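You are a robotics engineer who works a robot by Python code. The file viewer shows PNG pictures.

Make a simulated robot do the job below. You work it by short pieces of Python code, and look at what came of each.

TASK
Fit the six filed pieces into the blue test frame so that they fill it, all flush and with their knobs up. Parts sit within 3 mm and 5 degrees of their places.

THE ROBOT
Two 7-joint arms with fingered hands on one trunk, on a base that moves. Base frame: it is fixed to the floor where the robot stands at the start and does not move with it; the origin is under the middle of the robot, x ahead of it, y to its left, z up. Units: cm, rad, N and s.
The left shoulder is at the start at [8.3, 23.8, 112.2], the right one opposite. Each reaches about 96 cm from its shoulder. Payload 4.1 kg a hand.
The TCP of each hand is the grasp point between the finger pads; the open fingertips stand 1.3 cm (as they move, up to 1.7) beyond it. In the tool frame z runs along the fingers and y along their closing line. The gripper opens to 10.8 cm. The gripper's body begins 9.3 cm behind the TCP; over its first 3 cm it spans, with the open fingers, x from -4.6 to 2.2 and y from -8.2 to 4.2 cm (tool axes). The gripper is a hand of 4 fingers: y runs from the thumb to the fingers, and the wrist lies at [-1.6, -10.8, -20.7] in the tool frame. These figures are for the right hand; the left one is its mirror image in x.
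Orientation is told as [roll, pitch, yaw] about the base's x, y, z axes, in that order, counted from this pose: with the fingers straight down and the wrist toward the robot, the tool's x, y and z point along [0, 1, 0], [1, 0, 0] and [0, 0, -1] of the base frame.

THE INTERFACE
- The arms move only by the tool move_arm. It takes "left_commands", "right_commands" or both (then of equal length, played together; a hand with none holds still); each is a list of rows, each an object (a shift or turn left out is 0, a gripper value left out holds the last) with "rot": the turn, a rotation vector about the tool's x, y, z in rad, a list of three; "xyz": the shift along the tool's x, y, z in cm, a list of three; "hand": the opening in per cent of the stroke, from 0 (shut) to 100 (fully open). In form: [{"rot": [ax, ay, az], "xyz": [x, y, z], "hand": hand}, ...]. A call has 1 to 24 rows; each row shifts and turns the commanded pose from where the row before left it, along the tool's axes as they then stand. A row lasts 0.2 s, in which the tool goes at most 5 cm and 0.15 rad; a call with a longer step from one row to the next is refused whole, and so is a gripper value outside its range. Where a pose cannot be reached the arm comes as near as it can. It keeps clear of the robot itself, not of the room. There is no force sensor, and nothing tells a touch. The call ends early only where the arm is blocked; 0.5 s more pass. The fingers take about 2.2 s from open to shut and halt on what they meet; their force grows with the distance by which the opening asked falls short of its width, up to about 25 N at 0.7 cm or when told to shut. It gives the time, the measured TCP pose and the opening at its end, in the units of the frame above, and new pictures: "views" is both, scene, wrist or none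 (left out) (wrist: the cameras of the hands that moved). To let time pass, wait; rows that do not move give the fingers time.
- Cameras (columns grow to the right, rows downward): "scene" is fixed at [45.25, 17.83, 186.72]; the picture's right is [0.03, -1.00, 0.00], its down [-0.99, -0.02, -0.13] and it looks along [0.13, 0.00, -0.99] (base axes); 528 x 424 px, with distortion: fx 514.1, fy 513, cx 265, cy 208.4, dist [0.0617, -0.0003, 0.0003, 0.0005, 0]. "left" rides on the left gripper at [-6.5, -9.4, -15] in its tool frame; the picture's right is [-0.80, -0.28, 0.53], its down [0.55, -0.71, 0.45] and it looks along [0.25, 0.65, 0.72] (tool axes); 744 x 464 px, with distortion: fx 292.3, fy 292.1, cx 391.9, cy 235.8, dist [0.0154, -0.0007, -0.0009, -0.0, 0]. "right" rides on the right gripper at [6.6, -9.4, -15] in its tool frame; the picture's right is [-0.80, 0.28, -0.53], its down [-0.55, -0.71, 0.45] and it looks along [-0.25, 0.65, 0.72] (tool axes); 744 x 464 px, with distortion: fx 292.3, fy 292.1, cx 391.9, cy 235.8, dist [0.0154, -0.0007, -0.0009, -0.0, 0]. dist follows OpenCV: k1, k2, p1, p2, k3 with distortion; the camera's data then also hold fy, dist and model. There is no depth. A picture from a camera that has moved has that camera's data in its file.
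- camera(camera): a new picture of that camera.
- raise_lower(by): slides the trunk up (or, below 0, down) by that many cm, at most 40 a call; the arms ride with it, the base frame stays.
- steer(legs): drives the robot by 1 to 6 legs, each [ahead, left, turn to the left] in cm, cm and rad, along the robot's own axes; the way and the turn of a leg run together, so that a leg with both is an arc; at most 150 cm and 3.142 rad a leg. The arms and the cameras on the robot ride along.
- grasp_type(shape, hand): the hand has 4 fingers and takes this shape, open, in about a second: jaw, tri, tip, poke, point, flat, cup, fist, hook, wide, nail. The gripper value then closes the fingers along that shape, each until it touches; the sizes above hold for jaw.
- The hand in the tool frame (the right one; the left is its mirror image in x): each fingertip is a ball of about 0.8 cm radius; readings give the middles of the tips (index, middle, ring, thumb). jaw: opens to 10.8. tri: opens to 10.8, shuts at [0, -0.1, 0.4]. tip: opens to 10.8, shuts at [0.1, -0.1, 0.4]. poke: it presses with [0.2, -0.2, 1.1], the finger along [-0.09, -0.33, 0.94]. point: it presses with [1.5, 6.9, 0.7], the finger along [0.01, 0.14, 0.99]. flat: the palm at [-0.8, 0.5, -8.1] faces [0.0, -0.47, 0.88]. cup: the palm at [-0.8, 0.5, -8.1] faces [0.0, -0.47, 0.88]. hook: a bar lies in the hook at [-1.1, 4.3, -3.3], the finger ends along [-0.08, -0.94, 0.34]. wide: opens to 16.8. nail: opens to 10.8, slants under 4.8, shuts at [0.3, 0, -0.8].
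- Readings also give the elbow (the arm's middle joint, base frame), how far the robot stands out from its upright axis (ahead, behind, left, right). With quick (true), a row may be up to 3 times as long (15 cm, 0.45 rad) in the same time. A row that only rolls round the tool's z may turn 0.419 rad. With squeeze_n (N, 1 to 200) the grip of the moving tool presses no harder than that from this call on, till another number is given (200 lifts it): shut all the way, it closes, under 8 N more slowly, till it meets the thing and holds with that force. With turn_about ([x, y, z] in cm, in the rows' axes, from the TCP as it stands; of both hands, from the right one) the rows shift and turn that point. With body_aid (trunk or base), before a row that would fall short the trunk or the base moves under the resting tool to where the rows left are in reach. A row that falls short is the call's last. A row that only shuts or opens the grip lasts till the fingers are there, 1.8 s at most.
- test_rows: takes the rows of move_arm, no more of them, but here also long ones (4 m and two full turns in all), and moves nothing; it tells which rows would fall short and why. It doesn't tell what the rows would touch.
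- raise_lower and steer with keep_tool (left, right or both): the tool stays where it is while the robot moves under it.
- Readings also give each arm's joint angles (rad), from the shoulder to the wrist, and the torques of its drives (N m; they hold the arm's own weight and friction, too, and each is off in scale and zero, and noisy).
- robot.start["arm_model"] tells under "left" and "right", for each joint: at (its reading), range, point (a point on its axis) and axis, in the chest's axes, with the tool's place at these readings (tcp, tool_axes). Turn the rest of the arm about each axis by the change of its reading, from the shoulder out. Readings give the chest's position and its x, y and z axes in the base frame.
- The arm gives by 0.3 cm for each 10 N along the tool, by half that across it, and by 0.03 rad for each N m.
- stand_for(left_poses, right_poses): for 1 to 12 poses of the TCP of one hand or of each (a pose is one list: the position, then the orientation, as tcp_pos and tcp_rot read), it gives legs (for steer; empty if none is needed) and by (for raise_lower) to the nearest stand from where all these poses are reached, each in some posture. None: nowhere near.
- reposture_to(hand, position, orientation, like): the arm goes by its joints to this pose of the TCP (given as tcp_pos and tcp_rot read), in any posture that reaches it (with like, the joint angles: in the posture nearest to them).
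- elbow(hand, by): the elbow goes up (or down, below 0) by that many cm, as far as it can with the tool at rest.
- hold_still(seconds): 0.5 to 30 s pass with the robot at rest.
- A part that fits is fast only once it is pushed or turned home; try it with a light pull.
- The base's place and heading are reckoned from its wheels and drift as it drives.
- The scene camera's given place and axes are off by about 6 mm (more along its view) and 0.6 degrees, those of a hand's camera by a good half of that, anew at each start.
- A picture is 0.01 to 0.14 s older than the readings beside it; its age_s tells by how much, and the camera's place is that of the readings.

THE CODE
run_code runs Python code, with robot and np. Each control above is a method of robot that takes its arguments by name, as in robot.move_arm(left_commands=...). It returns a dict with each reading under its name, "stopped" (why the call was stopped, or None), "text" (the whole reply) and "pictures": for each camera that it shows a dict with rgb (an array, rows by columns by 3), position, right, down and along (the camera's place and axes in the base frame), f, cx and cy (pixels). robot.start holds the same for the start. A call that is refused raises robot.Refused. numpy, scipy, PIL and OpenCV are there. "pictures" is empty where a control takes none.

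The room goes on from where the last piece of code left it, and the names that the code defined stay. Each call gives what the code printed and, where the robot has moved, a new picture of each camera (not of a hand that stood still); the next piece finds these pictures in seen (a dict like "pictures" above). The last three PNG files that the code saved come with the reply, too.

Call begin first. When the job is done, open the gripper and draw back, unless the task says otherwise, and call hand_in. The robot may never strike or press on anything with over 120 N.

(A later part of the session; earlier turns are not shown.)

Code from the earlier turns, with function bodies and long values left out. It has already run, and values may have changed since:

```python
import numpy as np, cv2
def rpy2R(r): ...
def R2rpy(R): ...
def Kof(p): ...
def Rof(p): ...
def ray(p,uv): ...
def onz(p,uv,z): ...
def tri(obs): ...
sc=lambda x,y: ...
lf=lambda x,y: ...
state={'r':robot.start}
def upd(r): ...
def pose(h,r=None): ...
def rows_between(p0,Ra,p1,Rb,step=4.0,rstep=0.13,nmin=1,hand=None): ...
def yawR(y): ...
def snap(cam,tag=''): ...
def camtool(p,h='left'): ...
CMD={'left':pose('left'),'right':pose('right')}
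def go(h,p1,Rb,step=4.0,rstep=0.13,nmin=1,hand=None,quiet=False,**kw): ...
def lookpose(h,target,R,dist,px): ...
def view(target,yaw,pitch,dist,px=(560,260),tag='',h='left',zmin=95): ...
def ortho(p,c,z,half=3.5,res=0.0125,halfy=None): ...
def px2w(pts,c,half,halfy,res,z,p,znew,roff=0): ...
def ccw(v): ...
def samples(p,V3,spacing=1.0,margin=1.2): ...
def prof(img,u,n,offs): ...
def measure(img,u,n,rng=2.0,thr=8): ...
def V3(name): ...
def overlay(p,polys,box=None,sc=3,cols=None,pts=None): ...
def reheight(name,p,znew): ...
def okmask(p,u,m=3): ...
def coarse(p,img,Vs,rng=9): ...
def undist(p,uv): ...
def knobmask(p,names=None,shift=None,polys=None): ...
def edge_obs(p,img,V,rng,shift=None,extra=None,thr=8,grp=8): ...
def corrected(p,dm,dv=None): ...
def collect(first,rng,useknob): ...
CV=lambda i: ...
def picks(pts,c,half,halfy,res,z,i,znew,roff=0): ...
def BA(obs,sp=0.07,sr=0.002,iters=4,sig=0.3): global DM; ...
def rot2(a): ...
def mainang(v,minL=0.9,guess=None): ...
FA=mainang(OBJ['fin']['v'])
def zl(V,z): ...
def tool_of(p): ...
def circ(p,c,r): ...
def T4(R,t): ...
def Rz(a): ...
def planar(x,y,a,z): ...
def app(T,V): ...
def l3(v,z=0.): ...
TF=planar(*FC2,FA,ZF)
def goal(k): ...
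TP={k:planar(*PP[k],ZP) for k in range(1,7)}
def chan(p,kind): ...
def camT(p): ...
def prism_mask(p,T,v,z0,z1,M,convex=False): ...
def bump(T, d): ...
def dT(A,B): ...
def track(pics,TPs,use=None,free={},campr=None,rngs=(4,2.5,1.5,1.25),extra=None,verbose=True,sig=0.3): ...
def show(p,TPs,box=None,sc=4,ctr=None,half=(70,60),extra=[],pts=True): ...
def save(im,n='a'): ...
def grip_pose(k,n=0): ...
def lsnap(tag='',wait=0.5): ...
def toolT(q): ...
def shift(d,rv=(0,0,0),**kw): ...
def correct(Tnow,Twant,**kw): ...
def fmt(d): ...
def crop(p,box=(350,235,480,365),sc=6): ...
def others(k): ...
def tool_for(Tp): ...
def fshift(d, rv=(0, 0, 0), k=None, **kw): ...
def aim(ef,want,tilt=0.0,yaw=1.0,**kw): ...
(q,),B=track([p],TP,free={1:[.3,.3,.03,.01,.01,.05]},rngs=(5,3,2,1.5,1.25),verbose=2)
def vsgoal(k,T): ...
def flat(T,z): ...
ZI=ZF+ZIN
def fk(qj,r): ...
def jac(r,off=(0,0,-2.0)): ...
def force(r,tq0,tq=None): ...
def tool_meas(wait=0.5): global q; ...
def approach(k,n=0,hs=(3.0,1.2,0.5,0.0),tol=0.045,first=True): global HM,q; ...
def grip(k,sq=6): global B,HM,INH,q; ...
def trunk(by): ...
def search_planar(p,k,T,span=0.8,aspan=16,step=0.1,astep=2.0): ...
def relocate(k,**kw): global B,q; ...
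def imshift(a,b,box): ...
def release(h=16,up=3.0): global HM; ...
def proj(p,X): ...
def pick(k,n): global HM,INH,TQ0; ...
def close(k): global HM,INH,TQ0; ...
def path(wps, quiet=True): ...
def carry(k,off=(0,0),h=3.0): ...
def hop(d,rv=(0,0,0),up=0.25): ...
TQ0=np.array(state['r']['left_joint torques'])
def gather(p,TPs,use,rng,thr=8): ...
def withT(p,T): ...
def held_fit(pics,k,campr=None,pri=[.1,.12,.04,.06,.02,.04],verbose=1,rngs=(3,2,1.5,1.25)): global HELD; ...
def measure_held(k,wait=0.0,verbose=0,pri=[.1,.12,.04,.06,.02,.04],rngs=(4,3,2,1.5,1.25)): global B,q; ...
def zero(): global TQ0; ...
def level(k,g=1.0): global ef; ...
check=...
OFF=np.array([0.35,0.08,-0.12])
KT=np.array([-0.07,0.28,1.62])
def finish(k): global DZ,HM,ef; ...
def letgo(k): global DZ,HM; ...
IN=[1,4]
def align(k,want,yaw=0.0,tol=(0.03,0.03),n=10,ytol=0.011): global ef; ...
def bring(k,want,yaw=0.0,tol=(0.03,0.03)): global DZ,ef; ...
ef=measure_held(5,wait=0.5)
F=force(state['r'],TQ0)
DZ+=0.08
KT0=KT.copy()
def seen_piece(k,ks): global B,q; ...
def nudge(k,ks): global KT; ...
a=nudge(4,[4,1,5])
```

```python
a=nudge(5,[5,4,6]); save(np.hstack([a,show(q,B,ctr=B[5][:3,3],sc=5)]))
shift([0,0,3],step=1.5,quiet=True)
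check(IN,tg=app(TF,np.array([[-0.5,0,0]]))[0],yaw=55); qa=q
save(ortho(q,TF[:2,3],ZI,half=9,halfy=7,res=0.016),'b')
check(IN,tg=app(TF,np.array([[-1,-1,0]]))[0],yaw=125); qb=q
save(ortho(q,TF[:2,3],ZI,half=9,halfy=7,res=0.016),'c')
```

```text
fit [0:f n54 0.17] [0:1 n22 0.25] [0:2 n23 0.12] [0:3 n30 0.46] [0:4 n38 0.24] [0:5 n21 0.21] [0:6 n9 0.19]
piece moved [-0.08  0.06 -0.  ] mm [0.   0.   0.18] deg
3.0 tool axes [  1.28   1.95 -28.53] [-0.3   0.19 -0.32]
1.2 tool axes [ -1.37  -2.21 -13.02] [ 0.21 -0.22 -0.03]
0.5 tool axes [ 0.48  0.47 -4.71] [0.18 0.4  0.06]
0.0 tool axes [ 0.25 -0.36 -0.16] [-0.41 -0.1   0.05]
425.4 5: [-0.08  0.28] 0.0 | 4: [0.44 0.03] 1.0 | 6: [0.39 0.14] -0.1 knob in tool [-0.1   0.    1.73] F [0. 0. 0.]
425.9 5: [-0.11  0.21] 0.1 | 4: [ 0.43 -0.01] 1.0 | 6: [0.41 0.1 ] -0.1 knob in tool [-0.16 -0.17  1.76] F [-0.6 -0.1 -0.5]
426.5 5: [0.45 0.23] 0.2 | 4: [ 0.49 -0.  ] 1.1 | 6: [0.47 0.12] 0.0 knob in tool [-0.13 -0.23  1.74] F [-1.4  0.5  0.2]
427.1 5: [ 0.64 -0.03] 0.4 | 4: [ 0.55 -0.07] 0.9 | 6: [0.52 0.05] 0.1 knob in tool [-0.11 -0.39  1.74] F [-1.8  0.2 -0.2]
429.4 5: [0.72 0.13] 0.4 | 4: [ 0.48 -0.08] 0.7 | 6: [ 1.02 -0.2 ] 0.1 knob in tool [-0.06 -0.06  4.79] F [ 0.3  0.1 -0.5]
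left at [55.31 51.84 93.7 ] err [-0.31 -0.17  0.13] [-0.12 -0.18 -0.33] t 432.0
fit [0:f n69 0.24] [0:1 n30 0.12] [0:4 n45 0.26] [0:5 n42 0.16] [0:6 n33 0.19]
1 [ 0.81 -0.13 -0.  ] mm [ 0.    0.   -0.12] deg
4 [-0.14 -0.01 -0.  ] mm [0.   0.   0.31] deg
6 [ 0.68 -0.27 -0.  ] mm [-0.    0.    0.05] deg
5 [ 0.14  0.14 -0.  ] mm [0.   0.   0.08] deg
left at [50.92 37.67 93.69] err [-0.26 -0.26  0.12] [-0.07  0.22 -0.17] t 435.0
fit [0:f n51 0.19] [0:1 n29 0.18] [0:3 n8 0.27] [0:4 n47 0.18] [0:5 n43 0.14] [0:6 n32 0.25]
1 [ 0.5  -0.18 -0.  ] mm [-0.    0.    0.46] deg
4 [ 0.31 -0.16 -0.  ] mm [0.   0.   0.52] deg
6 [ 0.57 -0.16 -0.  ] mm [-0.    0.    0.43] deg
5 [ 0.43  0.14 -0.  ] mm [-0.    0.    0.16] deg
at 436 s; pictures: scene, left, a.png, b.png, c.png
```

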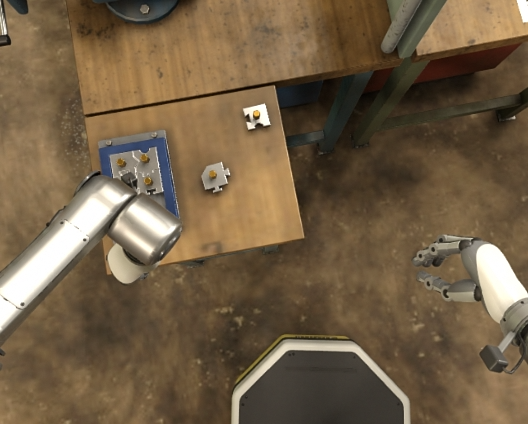

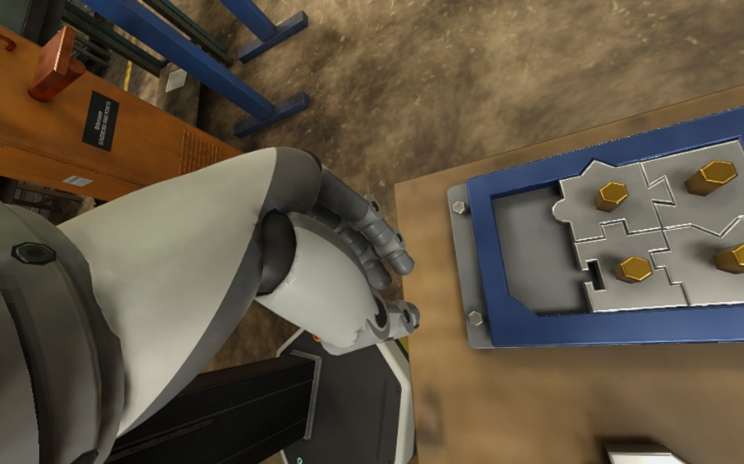

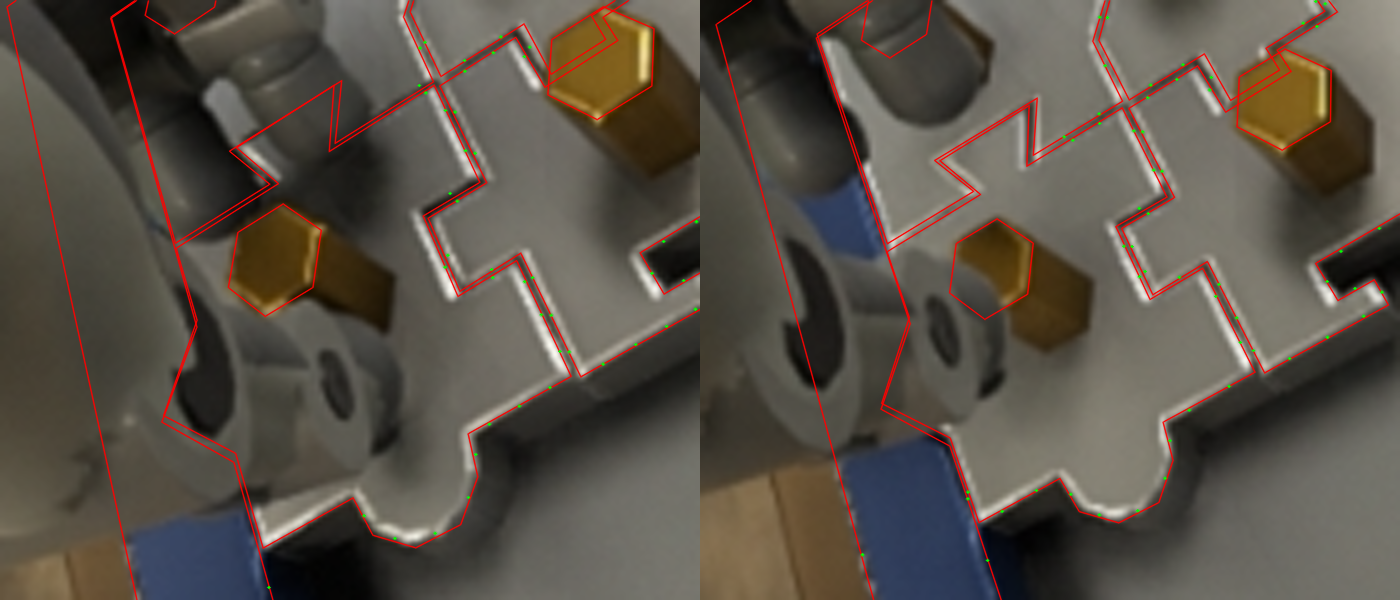

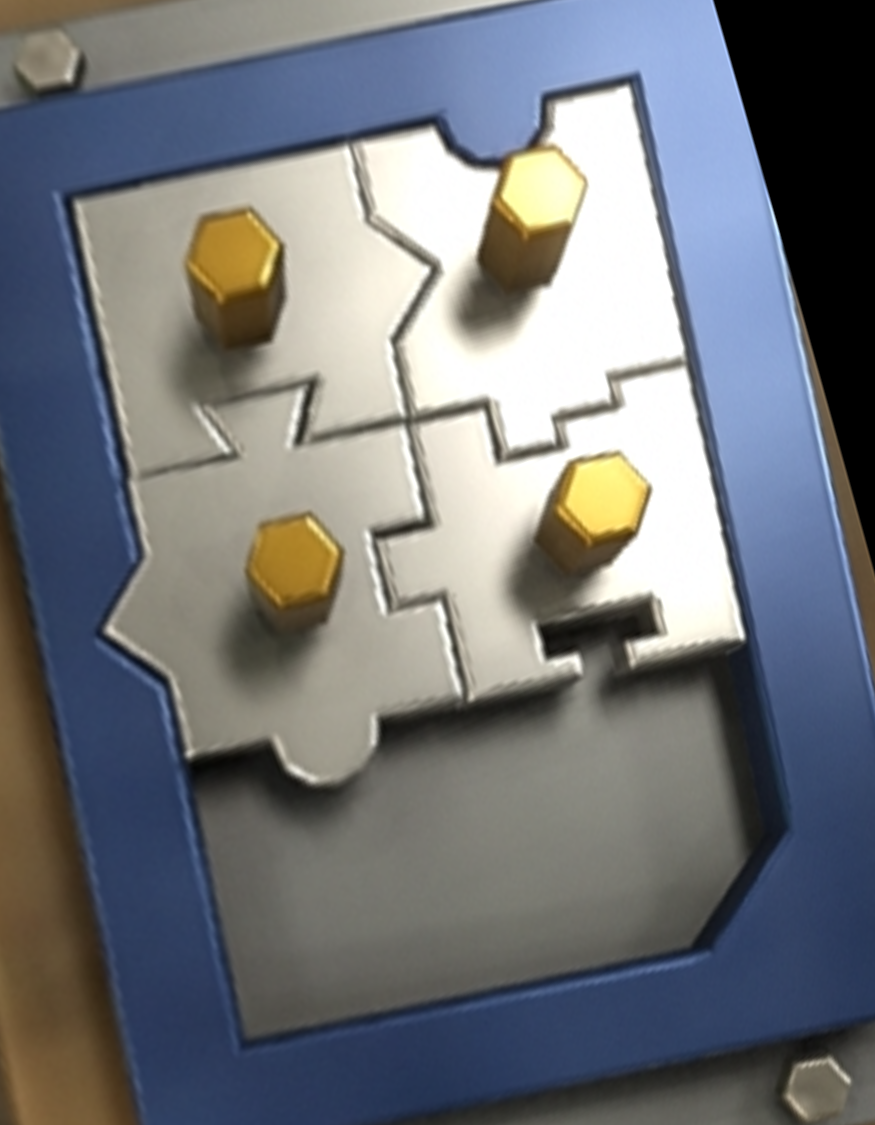

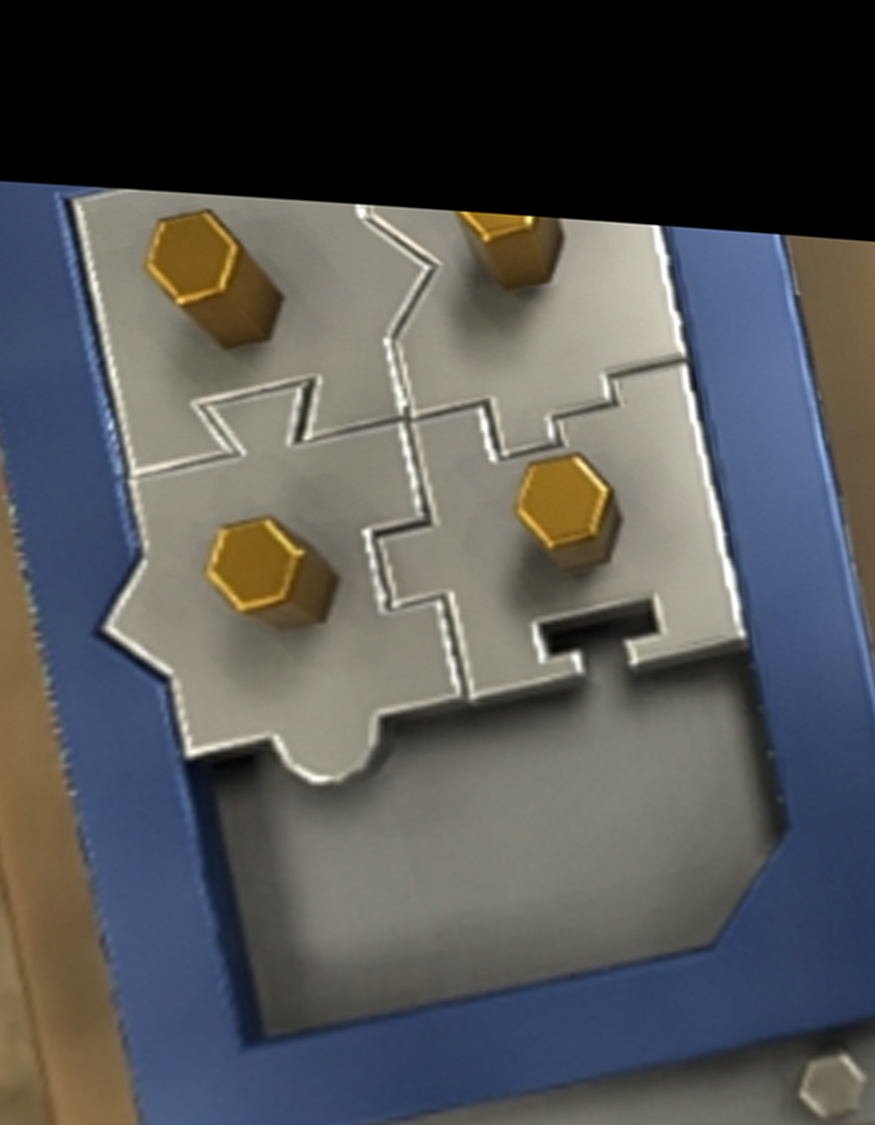

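```python
TP[1]=goal(1)@planar(0.05,-0.015,0.004,0); TP[6]=goal(6)@planar(0.06,-0.016,0.003,0)
TP[4]=goal(4)@planar(0.025,-0.01,0.009,0); TP[5]=goal(5)@planar(0.045,0.014,0.003,0)
pg,Rg=grip_pose(3,0.5)
p0,Ra=CMD['left']; p1=np.array([p0[0],p0[1],96.])
Rm_=yawR(np.radians(135)); pe=goal(3)[:3,3]+[0,0,6.6]; pm=(pg+[0,0,7]+pe)/2
rows=rows_between(p0,Ra,p1,Ra,step=9)+rows_between(p1,Ra,pg+[0,0,7],Rg,step=8,rstep=0.3)+rows_between(pg+[0,0,7],Rg,pg,Rg,step=8)+rows_between(pg,Rg,pg+[0,0,7],Rg,step=8)+rows_between(pg+[0,0,7],Rg,pm,Rm_,step=8,rstep=0.3)+rows_between(pm,Rm_,pe,yawR(FA+np.pi/6),step=8,rstep=0.3)
print(len(rows),robot.test_rows(left_commands=rows)['text'])
```

```text
22 every row is in reach
left fingertips at the last pose, as now bent (base frame): [[60.8, 39.8, 94.1], [59.6, 41.2, 94.1], [56.6, 41.0, 100.5], [57.6, 38.3, 94.2]]
at 436 s; pictures: scene
```

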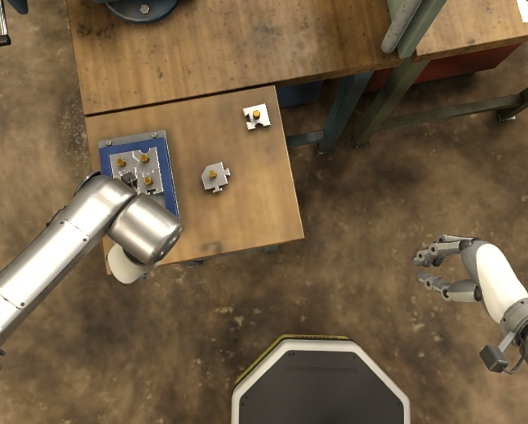

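```python
Tg=pick(3,0.5); a=show(q,TP,ctr=TP[3][:3,3],sc=5)
close(3); save(np.hstack([a,show(q,TP,ctr=TP[3][:3,3],sc=5)]))
```

```text
left at [65.87 28.48 95.71] err [-0.32  0.01  0.22] [-0.13  0.2  -0.27] t 439.6
[1.719, 0.929, -2.152, 0.922, -0.346, 1.635, 0.846] [41.48, 41.82, 123.15]
fit [0:f n29 0.16] [0:1 n30 0.31] [0:2 n25 0.09] [0:3 n19 0.12] [0:4 n63 0.29] [0:5 n16 0.40] [0:6 n4 0.06]
piece moved [-0.02  0.28 -0.  ] mm [-0.   -0.   -0.27] deg
3.0 tool axes [  1.36  -1.43 -29.36] [ 0.06  0.13 -0.28]
1.2 tool axes [ -1.48  -0.16 -12.46] [-0.04  0.19  0.  ]
0.5 tool axes [ 0.96 -0.29 -4.93] [-0.04 -0.27  0.01]
0.0 tool axes [0.37 0.12 0.09] [ 0.04 -0.28 -0.05]
fit [0:f n18 0.17] [0:1 n27 0.28] [0:2 n23 0.15] [0:3 n17 0.12] [0:4 n55 0.35] [0:5 n4 1.06]
score 0.79 vs place [  38.16 -122.77   -7.89] mm [  -0.     -0.   -172.69] deg
in hand [-0.123  0.365  1.567] 0.82 [[-0.92, 1.11, 0.42], [1.0, 0.95, 0.3], [2.75, -0.51, -7.08], [-0.12, -0.9, 0.21]]
at 449 s; pictures: scene, left, a.png
```

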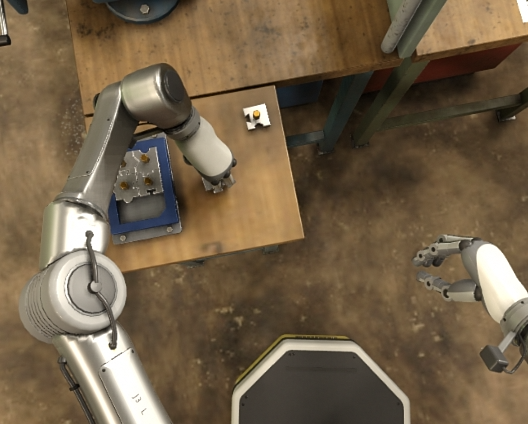

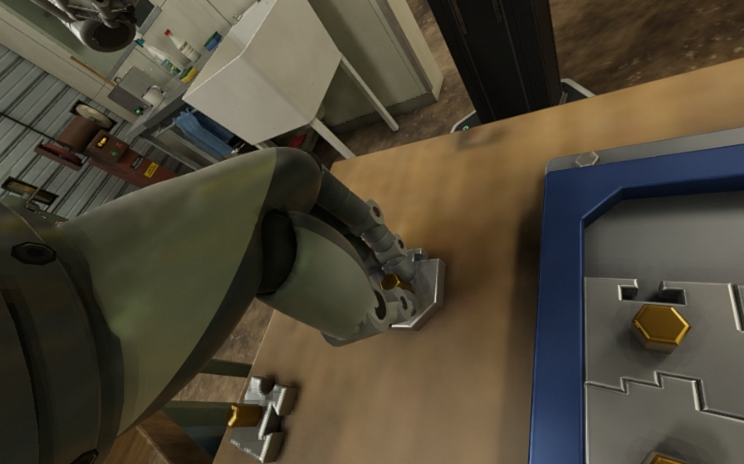

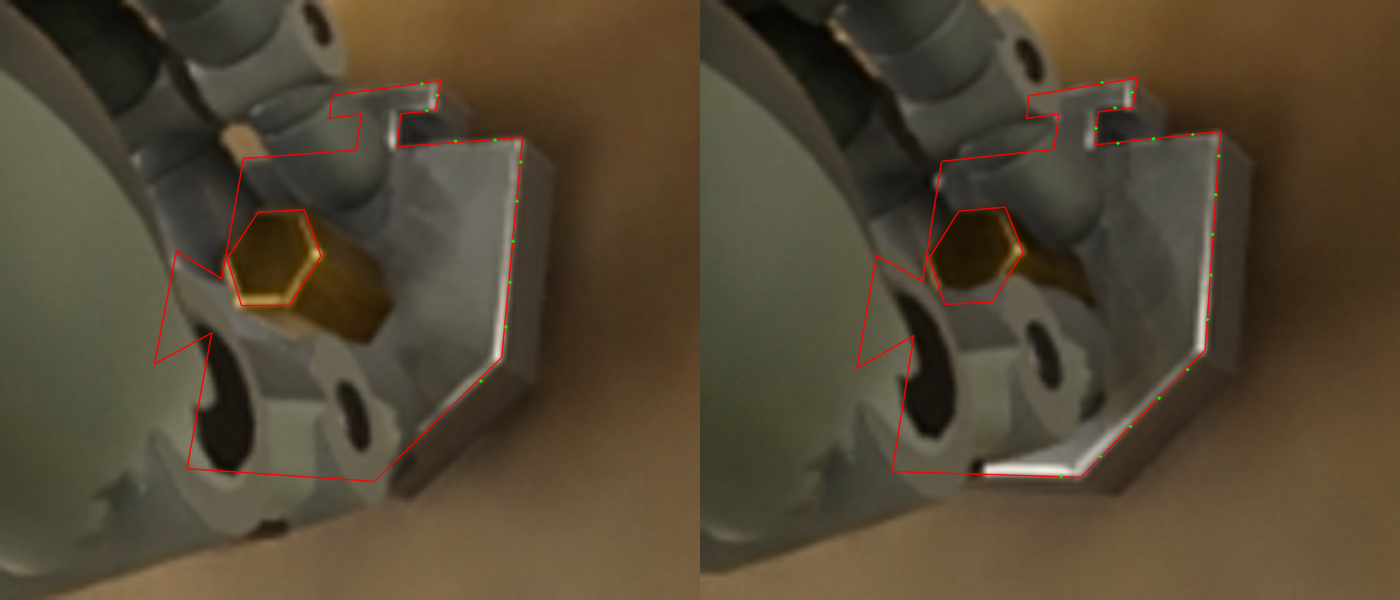

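```python
def carry(k,off=(0,0),h=3.0):
    p0,Ra=CMD['left']; Tt=tool_for(goal(k)@planar(*off,0,0)); pt=Tt[:3,3]+OFF; Rt=Tt[:3,:3]; zc=pt[2]+5.0
    y0=(R2rpy(Ra)[2]+0.5)%(2*np.pi)-0.5; y1=(R2rpy(Rt)[2]+0.5)%(2*np.pi)-0.5; Rm_=yawR((y0+y1)/2); pm=(p0+pt)/2
    path([(p0+[0,0,1.0],Ra,0.5,.1),([p0[0],p0[1],zc],Ra,1.6,.1),([pm[0],pm[1],zc],Rm_,2.8,0.13),([pt[0],pt[1],zc],Rt,2.8,0.13),(pt+[0,0,h],Rt,1.0,.1)])
ok=bring(3,[0.015,-0.015],yaw=0.003)
```

```text
456.1 piece [-0.81  0.3  28.  ] mm [-1.77  4.   -0.16] deg | slip(tool) [-0.36 -1.54  0.16] mm [ 3.96  0.28 -0.25] deg | t-c [-3.2  1.5 -0.6] | F [0. 0. 0.]
457.2 piece [-0.32  0.83 16.13] mm [ 0.1   0.38 -0.18] deg | slip(tool) [-0.32 -1.49  0.17] mm [3.6  0.36 0.13] deg | t-c [-3.9  2.3  0.6] | F [0. 0. 0.]
458.1 piece [ 0.07 -0.86 13.05] mm [ 0.11  0.41 -0.26] deg | slip(tool) [-0.3  -1.53  0.18] mm [3.52 0.45 0.17] deg | t-c [-3.9  1.7  0.6] | F [-1.1 -0.   1.7]
459.1 piece [ 1.11 -0.4  12.87] mm [ 0.15  0.18 -0.09] deg | slip(tool) [-0.42 -1.44  0.16] mm [3.27 0.39 0.55] deg | t-c [-3.   1.8  0.4] | F [-0.3 -0.1  0.5]
459.9 piece [ 0.11 -1.1  13.31] mm [ 0.11  0.32 -0.09] deg | slip(tool) [-0.39 -1.46  0.16] mm [3.23 0.43 0.5 ] deg | t-c [-3.6  1.1  0.9] | F [-0.4 -0.2  0.2]
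460.9 piece [-0.76 -0.61 12.3 ] mm [0.09 0.36 0.48] deg | slip(tool) [-0.29 -1.67  0.21] mm [ 3.36  0.41 -0.08] deg | t-c [-4.3  1.3 -0. ] | F [-0.5  0.1  1.7]
461.8 piece [-1.09 -0.5  13.67] mm [-0.04  0.65  0.59] deg | slip(tool) [-0.25 -1.71  0.22] mm [ 3.62  0.54 -0.18] deg | t-c [-4.7  1.1  1.2] | F [-0.9  0.2  1.3]
462.6 piece [-0.64 -0.53 13.04] mm [-0.05  0.97  0.15] deg | slip(tool) [-0.28 -1.72  0.22] mm [ 3.8   0.58 -0.27] deg | t-c [-4.5  1.   0.7] | F [-0.3  0.   0.6]
463.6 piece [-1.11 -0.07 12.23] mm [ 0.27 -0.09 -0.57] deg | slip(tool) [-0.3  -1.5   0.18] mm [2.75 0.44 0.44] deg | t-c [-5.7  1.2 -0.1] | F [-0.2 -0.1  0.6]
464.4 piece [ 0.51  0.15 12.77] mm [0.03 0.19 0.02] deg | slip(tool) [-0.32 -1.58  0.19] mm [3.08 0.33 0.42] deg | t-c [-4.5  1.5  0.2] | F [-0.8  0.   0.7]
465.4 piece [ 1.55  0.41 13.42] mm [ 0.08  0.03 -0.09] deg | slip(tool) [-0.32 -1.55  0.19] mm [2.93 0.31 0.53] deg | t-c [-3.5  1.8  0.9] | F [-0.7  0.1  0.8]
466.2 piece [ 0.55 -0.41 12.6 ] mm [ 0.16  0.1  -0.15] deg | slip(tool) [-0.29 -1.54  0.19] mm [2.93 0.41 0.53] deg | t-c [-4.2  1.1 -0. ] | F [-0.4 -0.1  0.4]
False
at 466 s; pictures: scene, left, a.png
```

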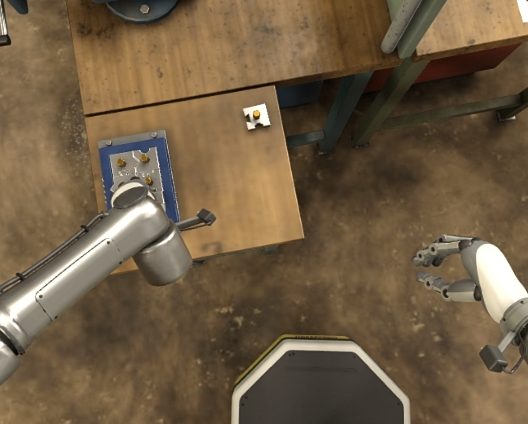

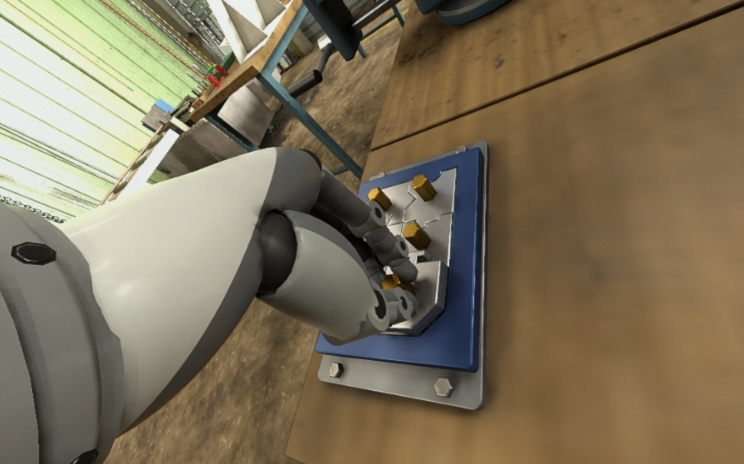

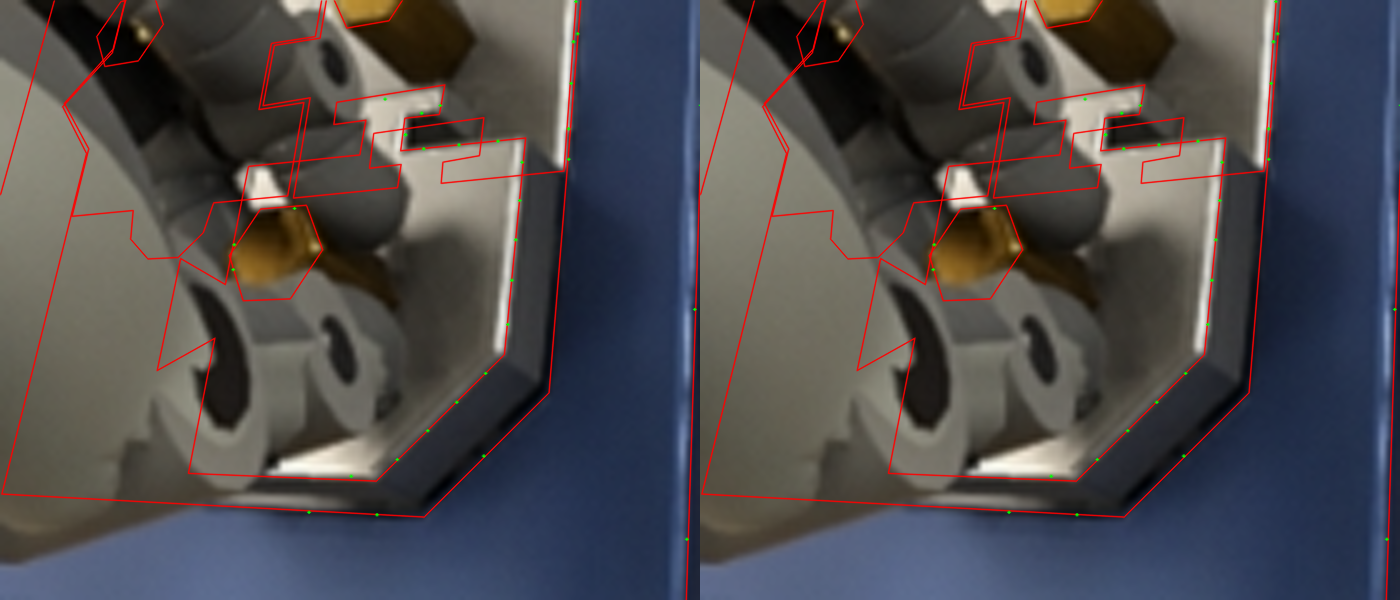

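```python
zero(); dz=ef[2]-0.76; trunk(-dz); DZ=dz; ef=measure_held(3,wait=0.5)
save(show(q,B,ctr=B[3][:3,3],sc=6))
```

```text
467.6 piece [0.61 0.01 7.89] mm [-0.38  1.29  0.81] deg | slip(tool) [-0.36 -1.75  0.2 ] mm [ 4.17  0.45 -0.35] deg | t-c [-3.9  1.6  0.3] | F [-0.3  0.2  0.7]
at 468 s; pictures: scene, right, left, a.png
```

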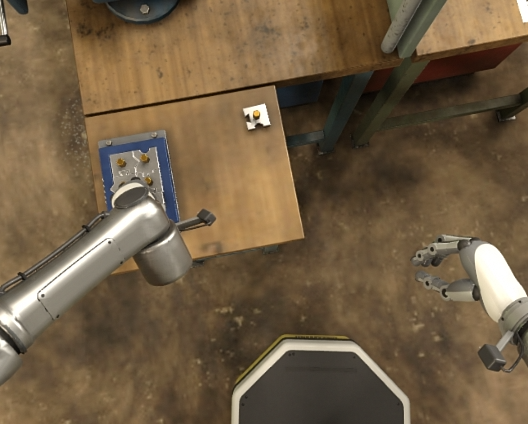

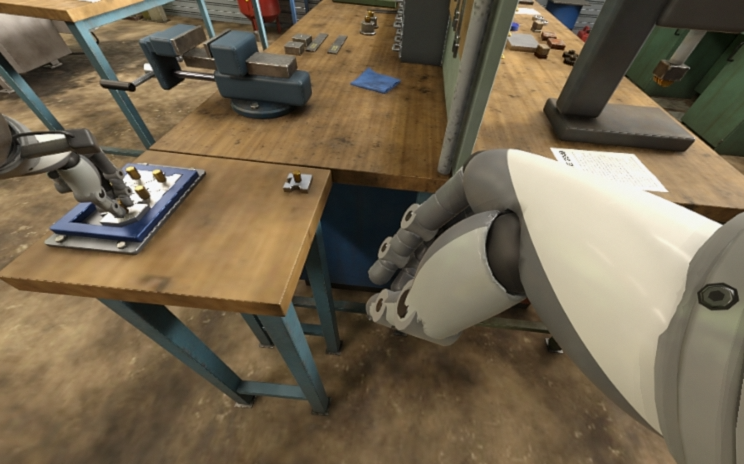

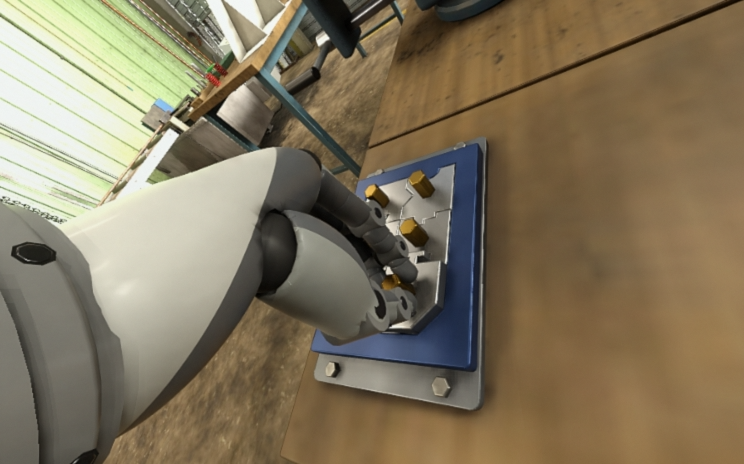

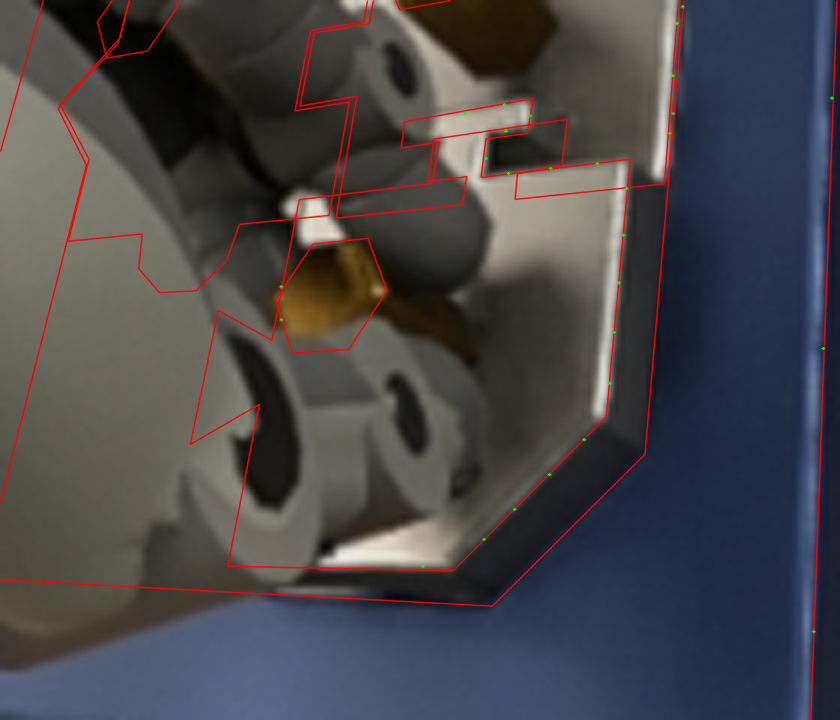

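```python
trunk(-0.35); DZ+=0.35; ef=measure_held(3,wait=0.5); F=force(state['r'],TQ0)
save(show(q,B,ctr=B[3][:3,3],sc=6))
if ef[2]<0.55 and F[2]<3.5 and np.abs(ef[3:5]).max()<0.06:
    if finish(3):
        letgo(3)
        check(IN,tg=app(TF,np.array([[-3,0,0]]))[0],yaw=55); qa=q
        save(ortho(q,TF[:2,3],ZI,half=9,halfy=7,res=0.016),'b')
        check(IN,tg=app(TF,np.array([[-3,-1,0]]))[0],yaw=125); qb=q
        save(ortho(q,TF[:2,3],ZI,half=9,halfy=7,res=0.016),'c')
```

```text
468.9 piece [ 0.58 -0.36  4.4 ] mm [-0.24  1.29  0.9 ] deg | slip(tool) [-0.29 -1.75  0.22] mm [ 4.15  0.56 -0.45] deg | t-c [-4.   1.2  0.3] | F [-0.3  0.3  0.5]
470.3 piece [0.22 0.13 0.24] mm [1.24 0.67 0.37] deg | slip(tool) [-0.14 -1.47  0.19] mm [3.23 1.46 0.05] deg | t-c [-4.6  1.4  0.3] | F [-0.4  0.3  1.7]
fit [0:f n38 0.18] [0:1 n19 0.20] [0:3 n19 0.19] [0:4 n17 0.16] [0:5 n2 0.16] [0:6 n7 0.21]
  near view 1 [ 0.23 -0.26 -0.  ] mm [-0.    0.    1.17] deg
  near view 4 [ 0.1  -0.21 -0.  ] mm [-0.  0.  1.] deg
  near view 6 [0.03 1.12 0.  ] mm [-0.    0.    0.78] deg
  near view 5 [-0.    0.29 -0.  ] mm [ 0.    0.   -0.15] deg
  near view 3 [ 0.37  0.18 -0.  ] mm [ 0.    0.   -0.49] deg
left at [52.81 51.45 93.81] err [-0.36 -0.04  0.24] [-0.19  0.2  -0.64] t 477.2
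fit [0:f n64 0.21] [0:1 n17 0.10] [0:3 n46 0.22] [0:4 n49 0.78] [0:5 n41 0.20] [0:6 n33 0.21]
1 [ 1.13  1.55 -0.  ] mm [0.   0.   0.01] deg
4 [ 0.89 -0.14 -0.  ] mm [0.   0.   0.08] deg
6 [ 0.93 -0.37 -0.  ] mm [-0.    0.    0.17] deg
5 [ 0.36  0.05 -0.  ] mm [0.  0.  0.1] deg
3 [ 0.51  0.37 -0.  ] mm [-0.    0.   -0.74] deg
left at [48.92 37.67 93.57] err [-0.3   0.15  0.  ] [ 0.1   0.47 -0.2 ] t 480.2
fit [0:f n52 0.13] [0:1 n13 0.06] [0:3 n49 0.17] [0:4 n50 0.25] [0:5 n47 0.15] [0:6 n24 0.16]
1 [ 0.58  1.56 -0.  ] mm [0.   0.   0.23] deg
4 [ 0.52 -0.07 -0.  ] mm [0.   0.   0.27] deg
6 [ 0.74 -0.29 -0.  ] mm [-0.    0.    0.34] deg
5 [ 0.58  0.08 -0.  ] mm [-0.    0.    0.13] deg
3 [ 0.6   0.42 -0.  ] mm [-0.    0.   -0.54] deg
at 481 s; pictures: scene, right, left, a.png, b.png, c.png
```

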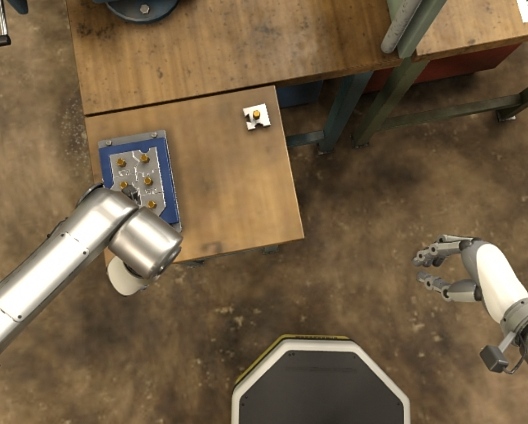

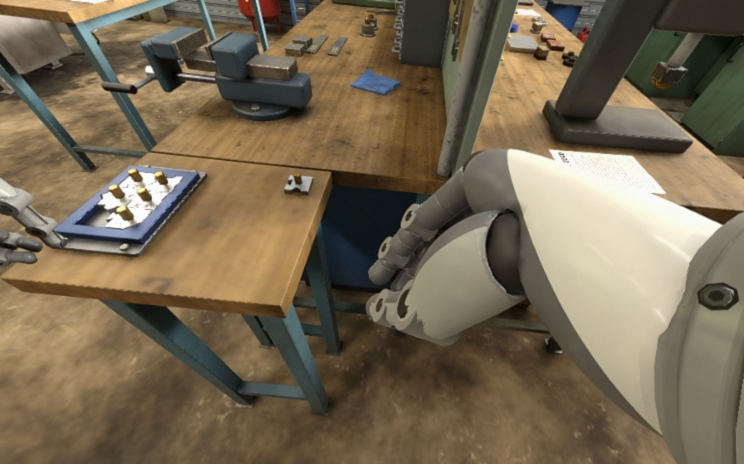

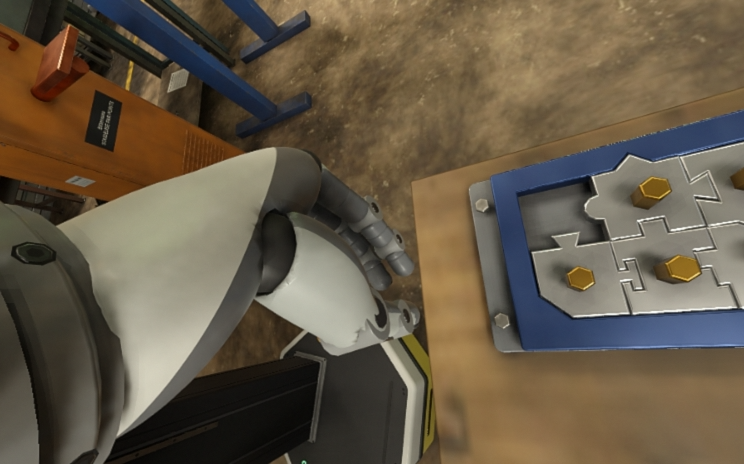

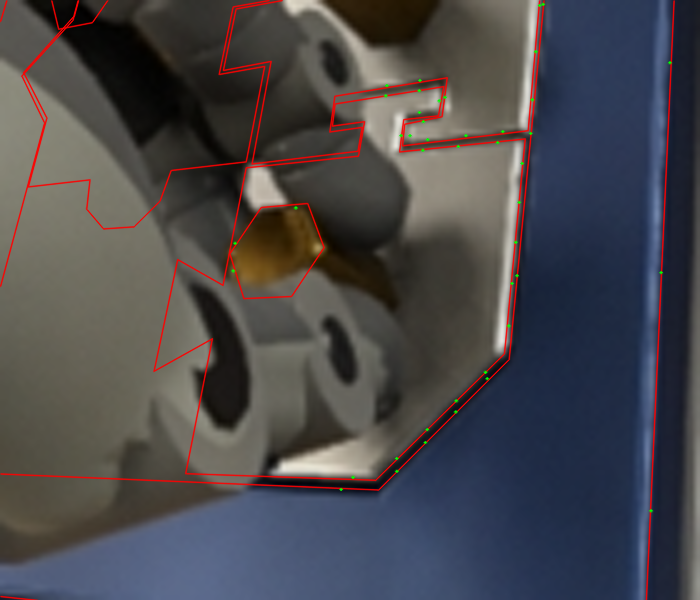

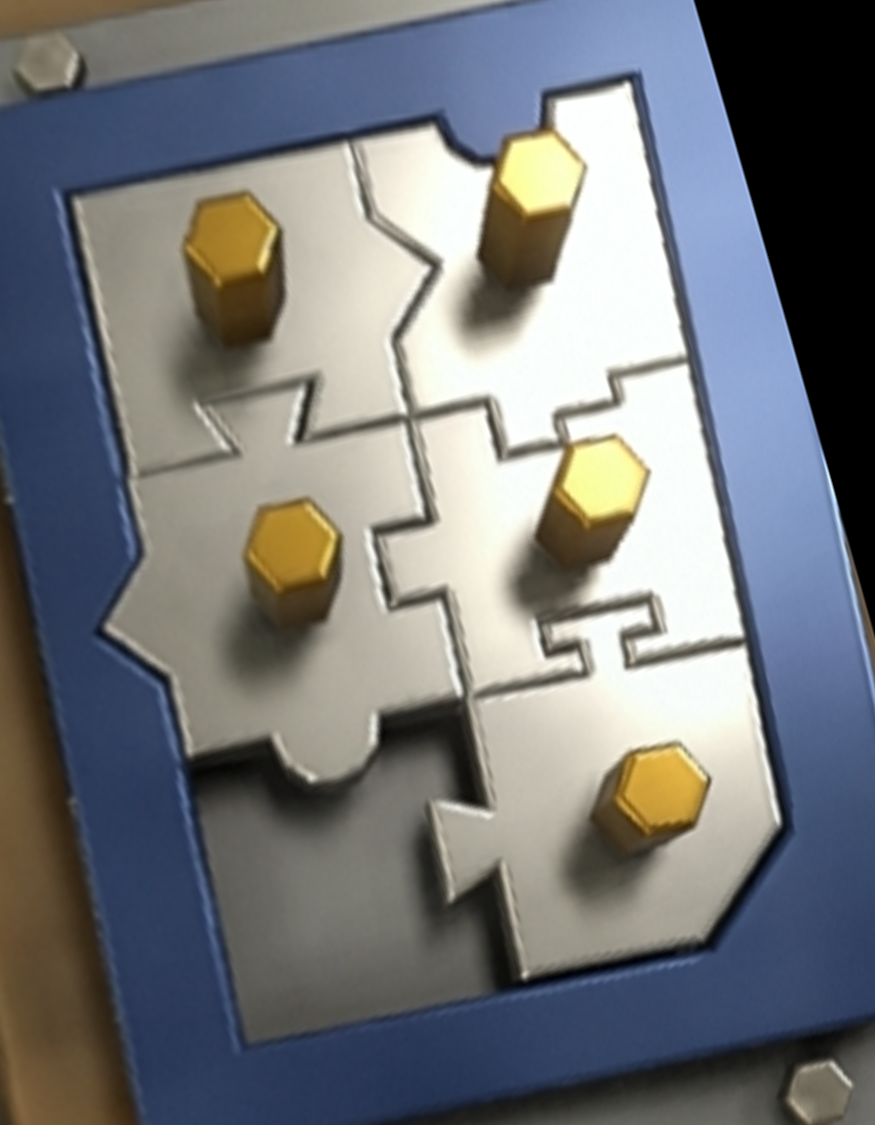

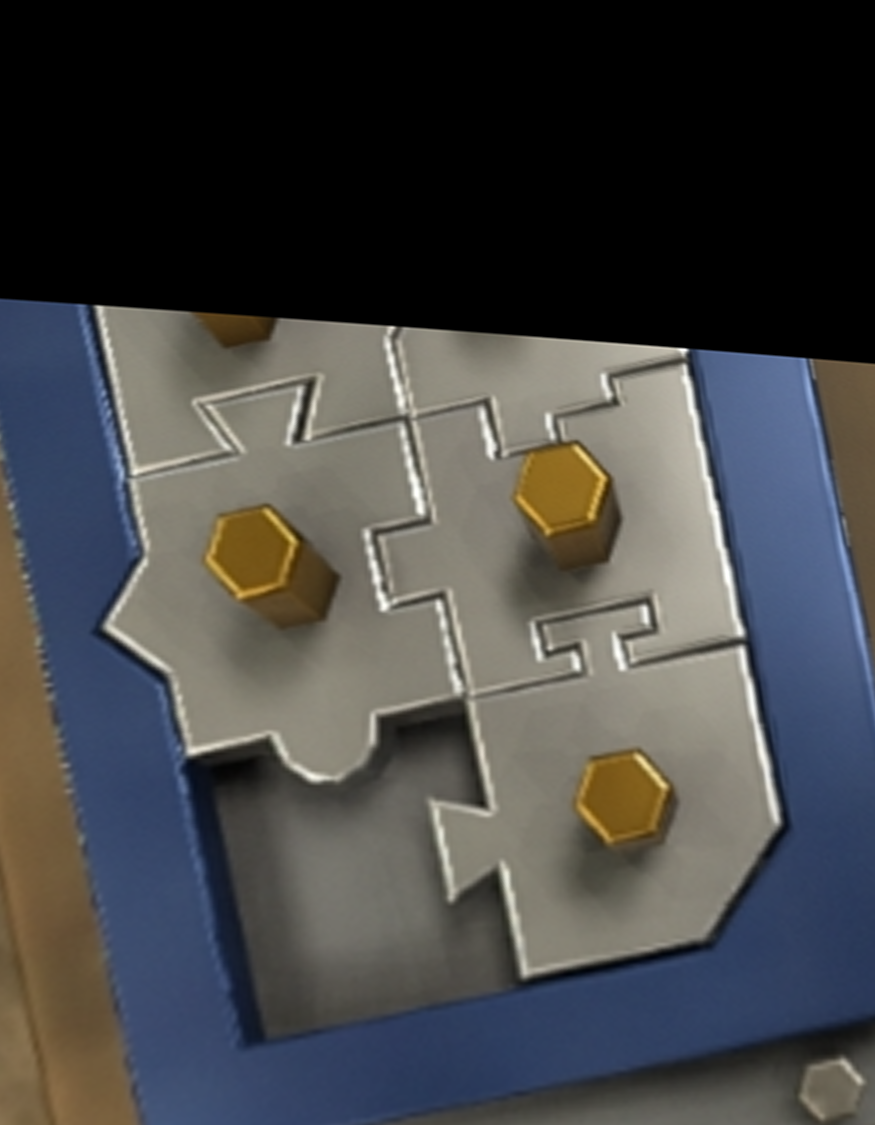

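```python
TP[1]=goal(1)@planar(0.055,-0.015,0.004,0); TP[6]=goal(6)@planar(0.065,-0.02,0.003,0)
TP[4]=goal(4)@planar(0.045,-0.01,0.005,0); TP[5]=goal(5)@planar(0.05,0.01,0.002,0); TP[3]=goal(3)@planar(0.055,0.038,-0.01,0)
shift([0,0,2.5],quiet=True)
KT=np.array([-0.05,0.30,1.70]); pg,Rg=grip_pose(3,1.5)
go('left',pg+[0,0,6]+OFF,Rg,step=3,quiet=True); approach(3,1.5,tol=0.07); KT=KT0.copy()
ks=[3,4]; zero(); seen_piece(3,ks)
for i in range(6):
    fshift([0,-0.16,0]); e,inh=seen_piece(3,ks); F=force(state['r'],TQ0)
    if F[1]>1.6 or inh[1]>1.05: break
a=show(q,B,ctr=B[3][:3,3],sc=5)
fshift([0,0.45,0]); shift([0,0,3.0],step=1,quiet=True); upd(robot.hold_still(seconds=0.5)); seen_piece(3,ks); TP[3]=B[3]
save(np.hstack([a,show(q,B,ctr=B[3][:3,3],sc=5)]))
shift([0,0,2],quiet=True); keep=dict(TP)
check([3,4,5],tg=app(TF,np.array([[-3,-1,0]]))[0],yaw=125); qb=q
save(ortho(q,TF[:2,3],ZI,half=9,halfy=7,res=0.016),'c')
```

```text
fit [0:f n53 0.19] [0:1 n30 0.22] [0:3 n21 0.16] [0:4 n39 0.32] [0:5 n28 0.54] [0:6 n25 0.38]
piece moved [-0.01 -0.1  -0.  ] mm [-0.    0.    0.21] deg
3.0 tool axes [ -1.5   1.3 -29.6] [-0.36  0.14 -0.34]
1.2 tool axes [  1.33  -1.96 -12.13] [ 0.14  0.19 -0.07]
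0.5 tool axes [-0.05  0.15 -4.73] [ 0.13 -0.22 -0.09]
0.0 tool axes [-0.04 -0.5  -0.24] [ 0.12 -0.11  0.43]
487.6 3: [ 0.49 -0.05] -0.1 | 4: [ 0.49 -0.07] 0.4 knob in tool [-0.04  0.32  1.72] F [0. 0. 0.]
488.0 3: [ 0.42 -0.01] -0.0 | 4: [ 0.44 -0.07] 0.4 knob in tool [-0.02  0.36  1.73] F [ 0.4  0.3 -1. ]
488.6 3: [0.49 0.  ] -0.1 | 4: [ 0.45 -0.11] 0.5 knob in tool [-0.08  0.52  1.77] F [ 0.8  0.3 -0.9]
489.1 3: [ 0.46 -0.1 ] 0.0 | 4: [ 0.47 -0.12] 0.4 knob in tool [-0.05  0.63  1.77] F [ 0.4  0.6 -0.4]
489.8 3: [ 0.36 -0.61] 0.4 | 4: [ 0.45 -0.06] 0.3 knob in tool [-0.04  0.76  1.78] F [ 0.7  1.4 -0.6]
490.3 3: [ 0.34 -0.65] 0.3 | 4: [ 0.42 -0.12] 0.3 knob in tool [-0.04  0.85  1.77] F [ 0.9  2.4 -0.2]
492.6 3: [ 0.15 -0.23] 0.2 | 4: [ 0.29 -0.12] 0.6 knob in tool [-0.04  0.63  4.8 ] F [ 0.1  0.1 -0.2]
left at [48.71 37.51 93.84] err [-0.51 -0.01  0.27] [-0.1  -0.14 -0.25] t 494.5
fit [0:f n52 0.13] [0:1 n17 0.11] [0:3 n48 0.14] [0:4 n49 0.26] [0:5 n46 0.18] [0:6 n24 0.20]
3 [ 0.18 -0.11  0.  ] mm [-0.   -0.    0.31] deg
4 [ 0.43  0.01 -0.  ] mm [-0.    0.    0.29] deg
5 [ 0.5   0.13 -0.  ] mm [-0.   0.   0.2] deg
at 495 s; pictures: scene, a.png, c.png
```

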